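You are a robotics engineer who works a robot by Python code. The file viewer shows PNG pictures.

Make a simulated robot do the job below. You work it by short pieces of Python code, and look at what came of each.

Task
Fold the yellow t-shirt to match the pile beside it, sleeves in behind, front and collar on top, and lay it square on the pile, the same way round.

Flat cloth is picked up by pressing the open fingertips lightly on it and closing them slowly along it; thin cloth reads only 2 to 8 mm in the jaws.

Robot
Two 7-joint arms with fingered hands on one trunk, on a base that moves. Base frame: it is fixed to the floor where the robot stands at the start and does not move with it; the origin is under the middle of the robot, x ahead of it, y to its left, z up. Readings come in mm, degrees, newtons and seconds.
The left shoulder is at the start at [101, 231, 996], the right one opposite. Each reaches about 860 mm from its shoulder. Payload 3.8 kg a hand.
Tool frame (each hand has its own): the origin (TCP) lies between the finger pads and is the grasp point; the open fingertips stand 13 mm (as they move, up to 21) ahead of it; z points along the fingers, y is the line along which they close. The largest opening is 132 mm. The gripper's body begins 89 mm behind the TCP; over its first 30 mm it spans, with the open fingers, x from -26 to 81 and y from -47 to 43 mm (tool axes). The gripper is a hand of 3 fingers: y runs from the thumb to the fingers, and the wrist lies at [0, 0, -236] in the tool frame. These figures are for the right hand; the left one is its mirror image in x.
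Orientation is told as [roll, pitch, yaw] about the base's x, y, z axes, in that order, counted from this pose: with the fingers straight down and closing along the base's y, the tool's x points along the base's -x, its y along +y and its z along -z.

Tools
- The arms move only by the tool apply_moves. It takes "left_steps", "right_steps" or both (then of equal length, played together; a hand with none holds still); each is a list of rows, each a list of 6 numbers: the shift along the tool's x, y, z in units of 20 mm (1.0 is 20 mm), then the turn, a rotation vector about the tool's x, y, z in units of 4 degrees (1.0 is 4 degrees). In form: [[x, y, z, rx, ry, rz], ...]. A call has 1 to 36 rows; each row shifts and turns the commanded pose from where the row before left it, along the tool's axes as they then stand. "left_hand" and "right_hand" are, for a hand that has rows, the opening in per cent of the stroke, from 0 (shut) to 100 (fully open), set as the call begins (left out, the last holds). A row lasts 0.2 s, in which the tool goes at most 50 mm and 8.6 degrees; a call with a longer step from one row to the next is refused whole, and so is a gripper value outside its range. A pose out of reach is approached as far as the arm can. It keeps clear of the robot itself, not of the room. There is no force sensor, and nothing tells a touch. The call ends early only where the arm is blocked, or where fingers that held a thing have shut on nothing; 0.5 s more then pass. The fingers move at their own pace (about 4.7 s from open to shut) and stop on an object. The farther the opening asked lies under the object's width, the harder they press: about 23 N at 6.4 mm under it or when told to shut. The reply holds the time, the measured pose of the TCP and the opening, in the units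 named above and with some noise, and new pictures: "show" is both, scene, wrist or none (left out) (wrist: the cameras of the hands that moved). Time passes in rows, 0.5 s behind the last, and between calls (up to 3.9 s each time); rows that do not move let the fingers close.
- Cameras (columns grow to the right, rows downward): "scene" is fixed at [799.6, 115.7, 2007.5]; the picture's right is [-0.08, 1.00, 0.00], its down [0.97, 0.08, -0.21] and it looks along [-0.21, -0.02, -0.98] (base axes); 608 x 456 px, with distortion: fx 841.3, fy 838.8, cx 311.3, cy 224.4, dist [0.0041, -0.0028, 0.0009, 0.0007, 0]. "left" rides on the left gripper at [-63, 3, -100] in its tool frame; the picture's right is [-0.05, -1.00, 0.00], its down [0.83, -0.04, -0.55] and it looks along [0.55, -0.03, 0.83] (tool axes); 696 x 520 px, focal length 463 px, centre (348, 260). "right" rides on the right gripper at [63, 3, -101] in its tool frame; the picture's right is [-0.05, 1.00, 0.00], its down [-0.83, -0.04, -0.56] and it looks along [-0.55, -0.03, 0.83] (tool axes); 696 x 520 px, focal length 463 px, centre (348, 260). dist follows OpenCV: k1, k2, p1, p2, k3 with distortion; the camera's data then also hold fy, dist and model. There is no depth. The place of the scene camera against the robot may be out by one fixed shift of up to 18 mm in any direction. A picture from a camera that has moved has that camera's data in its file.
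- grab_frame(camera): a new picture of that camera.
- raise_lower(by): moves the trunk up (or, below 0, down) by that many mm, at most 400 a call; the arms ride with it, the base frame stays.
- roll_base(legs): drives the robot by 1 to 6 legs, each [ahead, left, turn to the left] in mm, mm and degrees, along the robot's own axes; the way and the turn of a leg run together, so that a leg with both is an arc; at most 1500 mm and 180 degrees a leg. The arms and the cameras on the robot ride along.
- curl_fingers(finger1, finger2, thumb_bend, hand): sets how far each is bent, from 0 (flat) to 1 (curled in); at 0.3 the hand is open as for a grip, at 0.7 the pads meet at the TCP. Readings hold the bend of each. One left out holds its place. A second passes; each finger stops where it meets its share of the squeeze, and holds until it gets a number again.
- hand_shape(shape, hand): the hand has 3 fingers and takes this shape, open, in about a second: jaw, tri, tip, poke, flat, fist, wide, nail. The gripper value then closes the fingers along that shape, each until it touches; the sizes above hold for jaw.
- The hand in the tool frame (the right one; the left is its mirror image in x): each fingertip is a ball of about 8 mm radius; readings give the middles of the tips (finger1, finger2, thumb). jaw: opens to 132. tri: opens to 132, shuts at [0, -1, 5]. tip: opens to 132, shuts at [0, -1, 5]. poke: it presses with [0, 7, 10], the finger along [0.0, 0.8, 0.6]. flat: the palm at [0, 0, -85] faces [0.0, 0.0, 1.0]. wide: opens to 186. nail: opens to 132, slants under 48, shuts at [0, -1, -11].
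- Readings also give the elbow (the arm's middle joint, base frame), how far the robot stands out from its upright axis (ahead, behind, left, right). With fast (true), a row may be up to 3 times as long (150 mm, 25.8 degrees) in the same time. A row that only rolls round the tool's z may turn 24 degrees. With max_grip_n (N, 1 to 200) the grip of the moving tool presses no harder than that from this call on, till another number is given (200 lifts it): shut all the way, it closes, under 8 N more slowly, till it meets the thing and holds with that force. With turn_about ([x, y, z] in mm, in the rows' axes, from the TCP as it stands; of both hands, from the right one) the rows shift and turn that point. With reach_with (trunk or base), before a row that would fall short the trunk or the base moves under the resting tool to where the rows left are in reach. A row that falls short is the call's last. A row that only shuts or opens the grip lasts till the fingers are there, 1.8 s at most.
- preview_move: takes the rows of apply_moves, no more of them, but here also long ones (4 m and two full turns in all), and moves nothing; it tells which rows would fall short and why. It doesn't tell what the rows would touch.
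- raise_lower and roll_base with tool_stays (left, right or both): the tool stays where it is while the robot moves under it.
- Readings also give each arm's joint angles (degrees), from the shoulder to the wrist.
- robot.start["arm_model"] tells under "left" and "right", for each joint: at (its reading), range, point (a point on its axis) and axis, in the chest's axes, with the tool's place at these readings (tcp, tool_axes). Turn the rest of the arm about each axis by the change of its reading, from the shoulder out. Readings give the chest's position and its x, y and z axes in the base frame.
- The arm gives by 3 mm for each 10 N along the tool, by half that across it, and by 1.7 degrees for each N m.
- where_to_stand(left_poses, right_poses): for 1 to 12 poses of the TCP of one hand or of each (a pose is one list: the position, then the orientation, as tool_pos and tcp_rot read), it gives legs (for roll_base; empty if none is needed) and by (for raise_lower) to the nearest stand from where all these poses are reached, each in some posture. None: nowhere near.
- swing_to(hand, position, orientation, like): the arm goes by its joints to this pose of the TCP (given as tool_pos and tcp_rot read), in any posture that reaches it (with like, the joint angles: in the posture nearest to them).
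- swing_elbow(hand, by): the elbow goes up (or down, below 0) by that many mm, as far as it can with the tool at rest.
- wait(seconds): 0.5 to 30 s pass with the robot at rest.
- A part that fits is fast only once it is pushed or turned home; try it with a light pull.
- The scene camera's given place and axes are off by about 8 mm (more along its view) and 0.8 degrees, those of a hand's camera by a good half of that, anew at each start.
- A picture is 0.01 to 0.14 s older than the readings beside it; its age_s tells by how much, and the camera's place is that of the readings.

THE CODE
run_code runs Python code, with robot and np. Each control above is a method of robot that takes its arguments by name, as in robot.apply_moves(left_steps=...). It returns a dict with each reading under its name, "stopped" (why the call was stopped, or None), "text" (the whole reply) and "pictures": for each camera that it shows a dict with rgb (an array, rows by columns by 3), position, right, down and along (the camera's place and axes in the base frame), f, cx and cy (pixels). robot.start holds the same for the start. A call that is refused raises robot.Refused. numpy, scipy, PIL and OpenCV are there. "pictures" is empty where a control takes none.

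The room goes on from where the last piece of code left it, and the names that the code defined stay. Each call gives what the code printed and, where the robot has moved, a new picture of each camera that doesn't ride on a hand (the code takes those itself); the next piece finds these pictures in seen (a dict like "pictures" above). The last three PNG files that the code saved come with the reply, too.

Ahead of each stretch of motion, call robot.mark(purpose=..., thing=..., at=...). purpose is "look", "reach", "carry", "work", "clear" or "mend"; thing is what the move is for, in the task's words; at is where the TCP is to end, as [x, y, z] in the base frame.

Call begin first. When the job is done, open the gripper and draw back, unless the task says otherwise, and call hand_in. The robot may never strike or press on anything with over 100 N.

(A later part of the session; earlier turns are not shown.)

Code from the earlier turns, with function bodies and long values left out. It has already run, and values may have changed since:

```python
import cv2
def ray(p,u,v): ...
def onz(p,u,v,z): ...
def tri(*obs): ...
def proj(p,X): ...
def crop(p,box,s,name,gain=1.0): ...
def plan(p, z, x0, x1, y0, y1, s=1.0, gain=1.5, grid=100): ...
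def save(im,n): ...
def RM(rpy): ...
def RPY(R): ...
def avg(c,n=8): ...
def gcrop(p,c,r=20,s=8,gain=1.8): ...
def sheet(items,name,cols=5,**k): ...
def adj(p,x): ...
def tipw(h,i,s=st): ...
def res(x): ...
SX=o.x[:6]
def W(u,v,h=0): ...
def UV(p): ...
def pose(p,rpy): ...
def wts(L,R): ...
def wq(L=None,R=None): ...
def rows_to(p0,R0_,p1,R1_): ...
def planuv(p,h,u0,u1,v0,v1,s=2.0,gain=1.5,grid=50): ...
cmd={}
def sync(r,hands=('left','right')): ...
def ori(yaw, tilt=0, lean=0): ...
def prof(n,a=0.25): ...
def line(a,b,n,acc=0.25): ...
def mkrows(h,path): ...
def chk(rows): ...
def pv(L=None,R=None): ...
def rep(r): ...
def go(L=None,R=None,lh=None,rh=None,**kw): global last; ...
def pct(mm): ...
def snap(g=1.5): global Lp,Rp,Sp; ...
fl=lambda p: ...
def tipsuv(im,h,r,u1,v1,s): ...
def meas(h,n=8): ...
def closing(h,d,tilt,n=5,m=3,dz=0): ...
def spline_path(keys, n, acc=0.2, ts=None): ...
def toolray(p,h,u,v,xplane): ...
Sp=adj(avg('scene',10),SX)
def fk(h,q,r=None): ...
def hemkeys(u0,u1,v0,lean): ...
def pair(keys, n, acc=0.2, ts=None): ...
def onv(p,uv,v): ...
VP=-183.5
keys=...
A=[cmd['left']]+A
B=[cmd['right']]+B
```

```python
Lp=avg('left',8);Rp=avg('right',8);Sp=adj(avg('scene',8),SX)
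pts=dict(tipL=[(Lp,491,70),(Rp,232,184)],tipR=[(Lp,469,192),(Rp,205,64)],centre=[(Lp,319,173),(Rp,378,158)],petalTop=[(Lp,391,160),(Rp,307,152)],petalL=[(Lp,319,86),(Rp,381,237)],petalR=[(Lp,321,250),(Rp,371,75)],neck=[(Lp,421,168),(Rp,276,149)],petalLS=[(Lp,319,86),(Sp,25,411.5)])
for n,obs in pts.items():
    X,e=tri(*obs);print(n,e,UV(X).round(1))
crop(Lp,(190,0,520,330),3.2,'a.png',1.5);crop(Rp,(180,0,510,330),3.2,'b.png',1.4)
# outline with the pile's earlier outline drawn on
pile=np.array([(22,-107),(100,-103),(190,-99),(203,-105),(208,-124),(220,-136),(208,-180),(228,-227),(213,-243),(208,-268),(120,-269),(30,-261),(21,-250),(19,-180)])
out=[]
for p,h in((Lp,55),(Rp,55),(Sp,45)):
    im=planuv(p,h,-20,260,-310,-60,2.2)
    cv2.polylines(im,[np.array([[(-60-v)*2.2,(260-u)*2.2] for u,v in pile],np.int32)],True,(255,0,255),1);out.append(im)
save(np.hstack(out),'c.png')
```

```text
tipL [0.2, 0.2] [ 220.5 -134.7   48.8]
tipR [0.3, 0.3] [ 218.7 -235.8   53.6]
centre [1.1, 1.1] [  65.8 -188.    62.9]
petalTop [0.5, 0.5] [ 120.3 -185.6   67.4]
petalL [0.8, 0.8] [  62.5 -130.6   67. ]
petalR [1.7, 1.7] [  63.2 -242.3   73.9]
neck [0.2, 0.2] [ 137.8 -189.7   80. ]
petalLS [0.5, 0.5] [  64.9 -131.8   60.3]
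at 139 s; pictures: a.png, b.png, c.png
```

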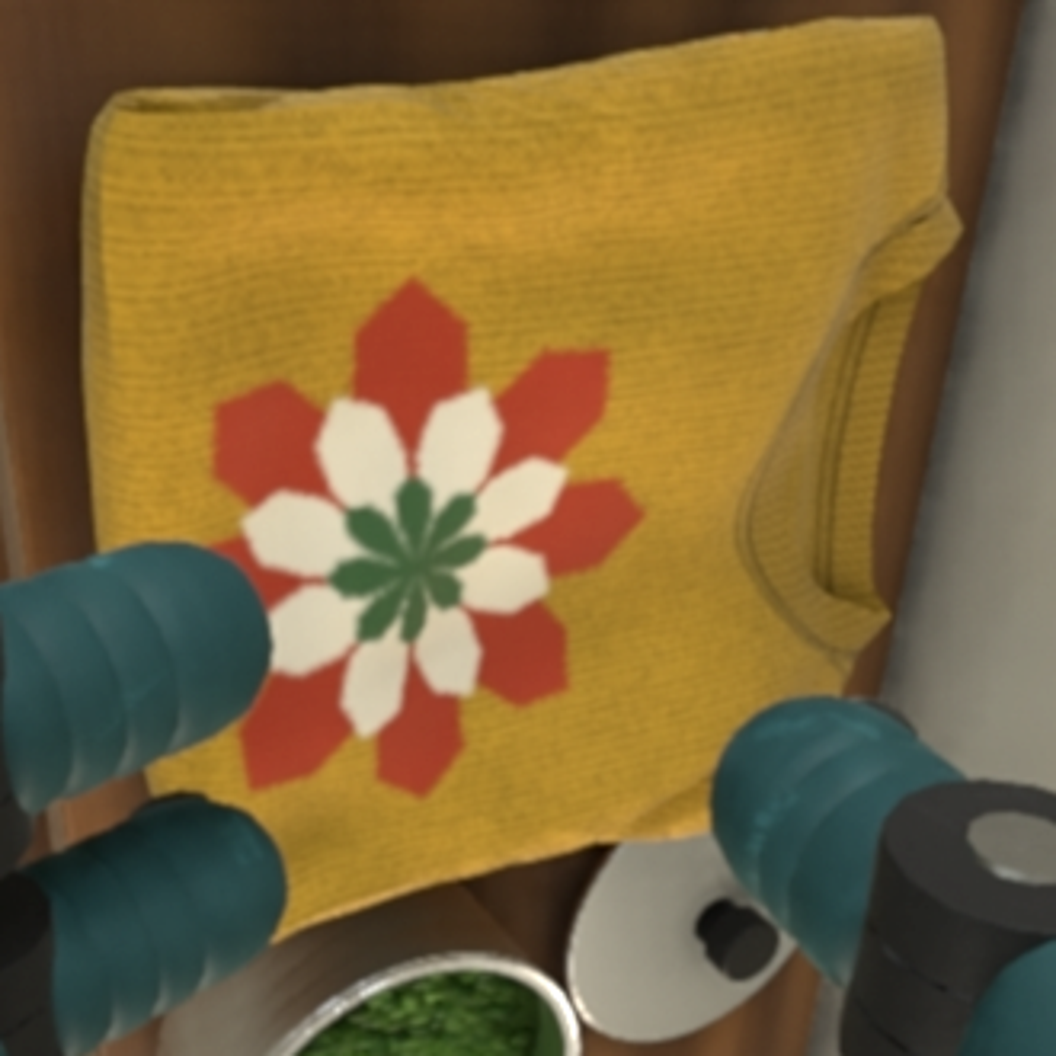

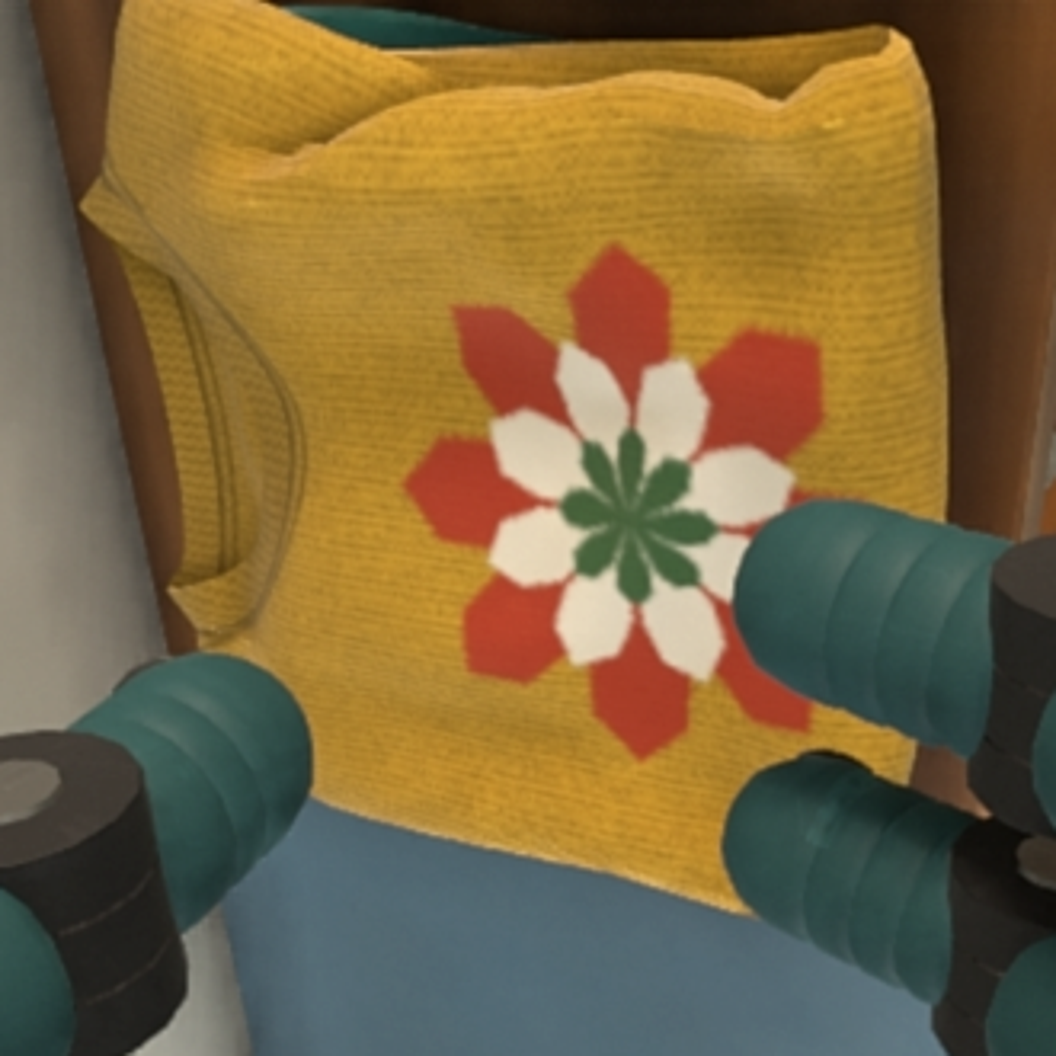

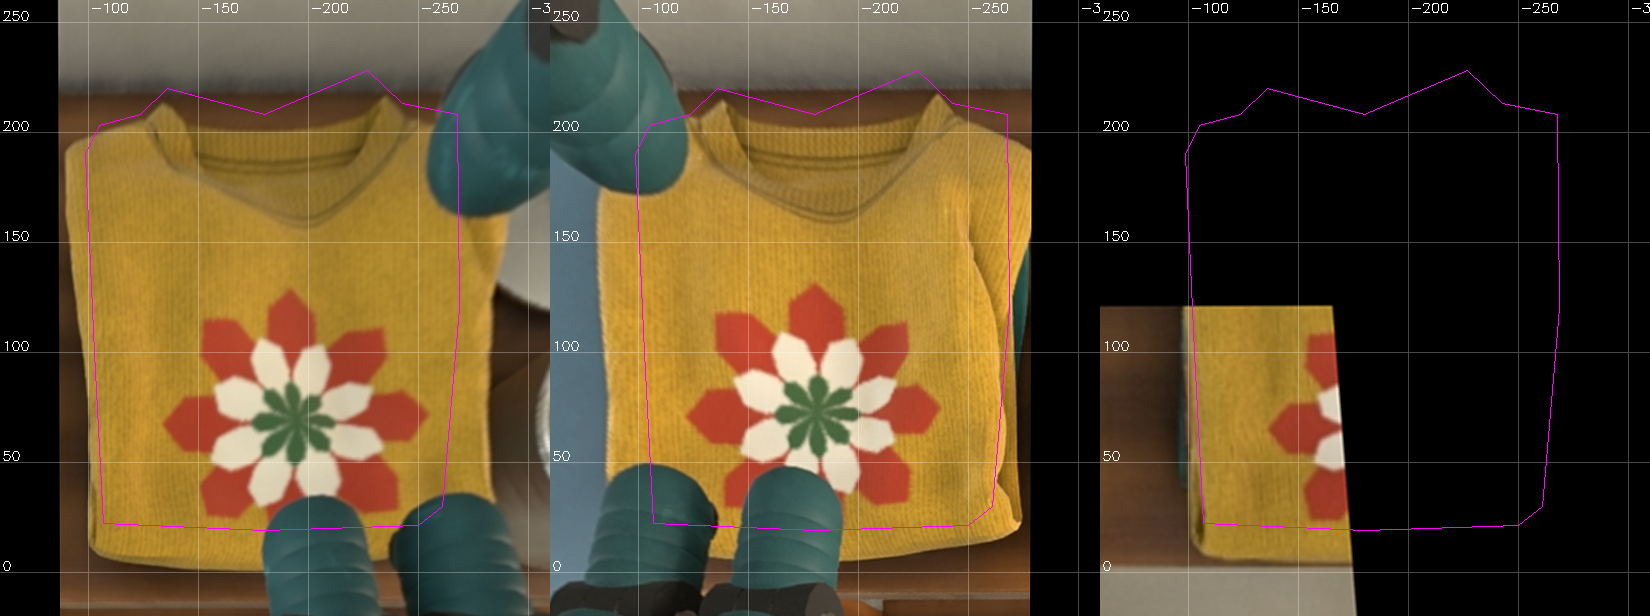

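```python
A=spline_path([(-15,-125,235,90,30,0),(-50,-85,262,90,32,0)],17,0.3);B=spline_path([(-15,-240,235,90,30,0),(-50,-280,262,90,32,0)],17,0.3)
if pv(A,B):
    robot.mark(purpose='clear',thing='folded yellow t-shirt on the pile',at=fl(A[-1][0]))
    go(A,B,100,100);snap()
    out=[]
    for p,h in((Lp,52),(Rp,52),(Sp,45)):
        im=planuv(p,h,-20,280,-430,-60,1.5)
        cv2.polylines(im,[np.array([[(-60-v)*1.5,(280-u)*1.5] for u,v in pile],np.int32)],True,(255,0,255),1);out.append(im)
    save(np.hstack(out),'c.png')
```

```text
L 17 (np.float64(5.0), np.float64(0.2))
R 17 (np.float64(5.0), np.float64(0.2))
every row is in reach
left fingertips at the last pose, as now bent (base frame): [[719.0, -199.0, 1043.0], [721.0, -223.0, 1043.0], [762.0, -208.0, 1072.0]]
right fingertips at the last pose, as now bent (base frame): [[734.0, -418.0, 1044.0], [733.0, -394.0, 1044.0], [776.0, -403.0, 1072.0]]
left uvh [-50.8 -85.1 262.7] err [-0.8 -0.1  0.7] [ 0.  -0.1  0. ] w 131.7 tips [[-12.7, 74.3, 5.6], [12.1, 74.8, 4.7], [0.1, -74.8, 3.9]] j [153.9, 67.6, -70.2, 111.3, -82.1, 100.9, 77.9]
right uvh [ -50.  -280.8  262.4] err [ 0.  -0.8  0.4] [ 0.2  0.1 -0.2] w 132.1 tips [[12.1, 73.9, 5.8], [-11.2, 74.1, 4.8], [0.0, -75.2, 4.6]] j [151.9, 62.0, -67.2, 108.7, 96.1, -103.0, -99.5]
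t 143.1 stopped None chest [307.3, -352.3, 978.2]
at 143 s; pictures: scene, a.png, c.png
```

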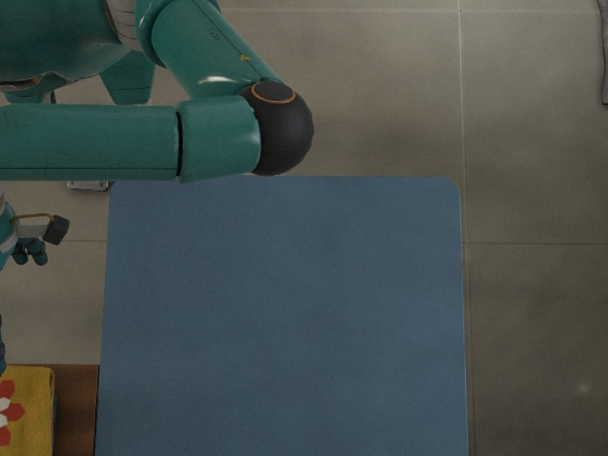

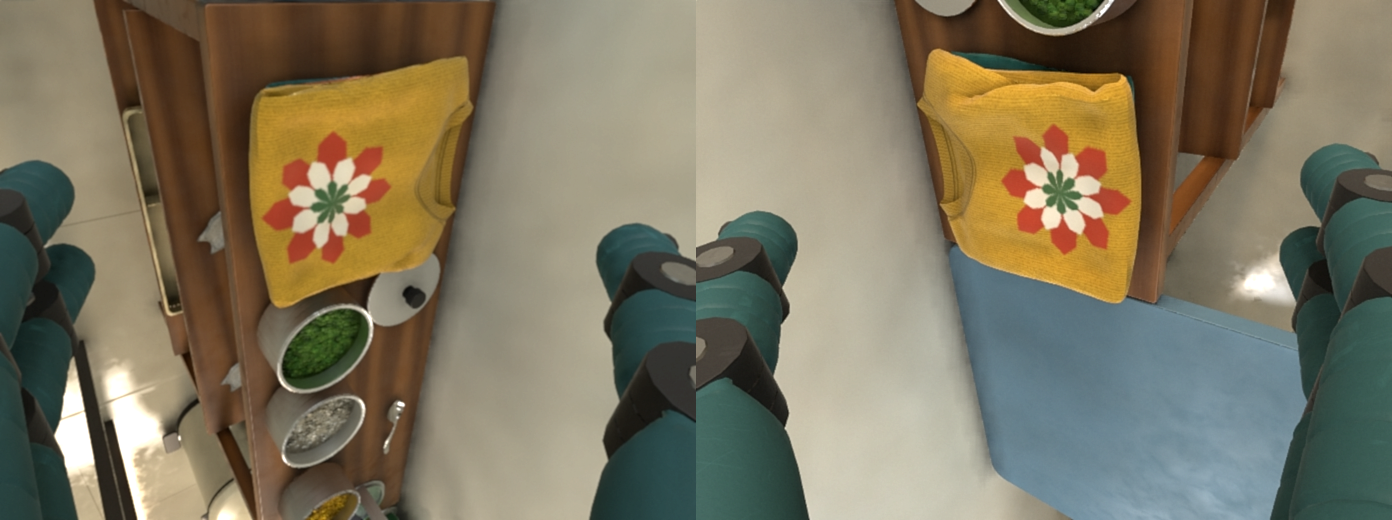

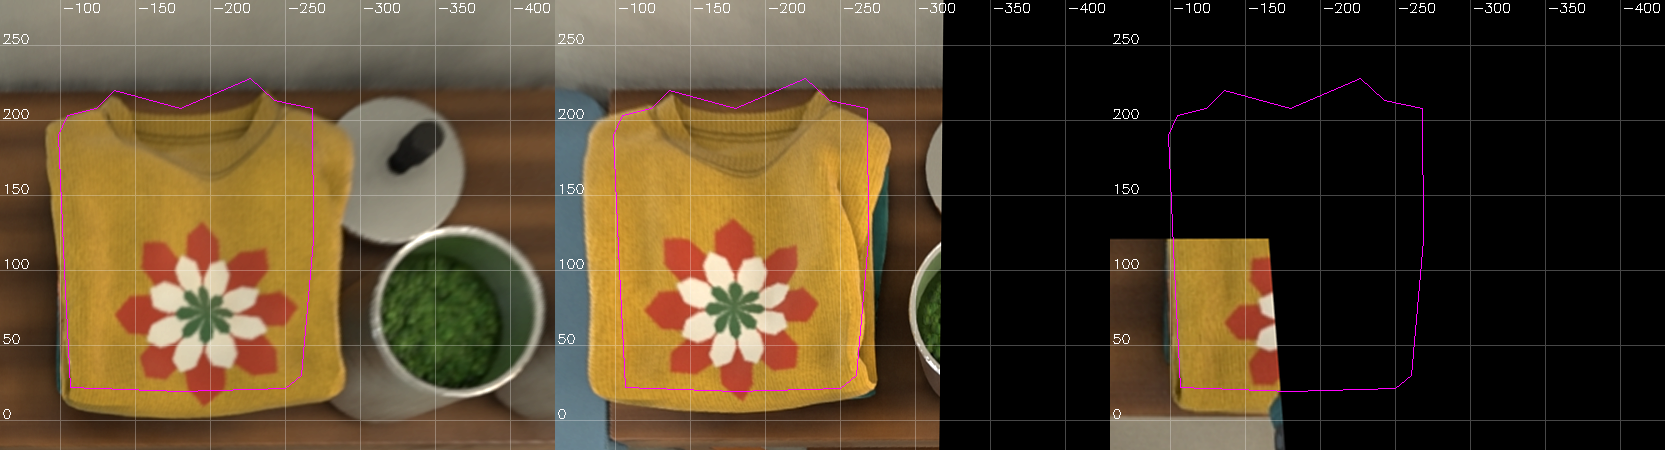

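Request:
hand_in()

```text
Handed in.
```

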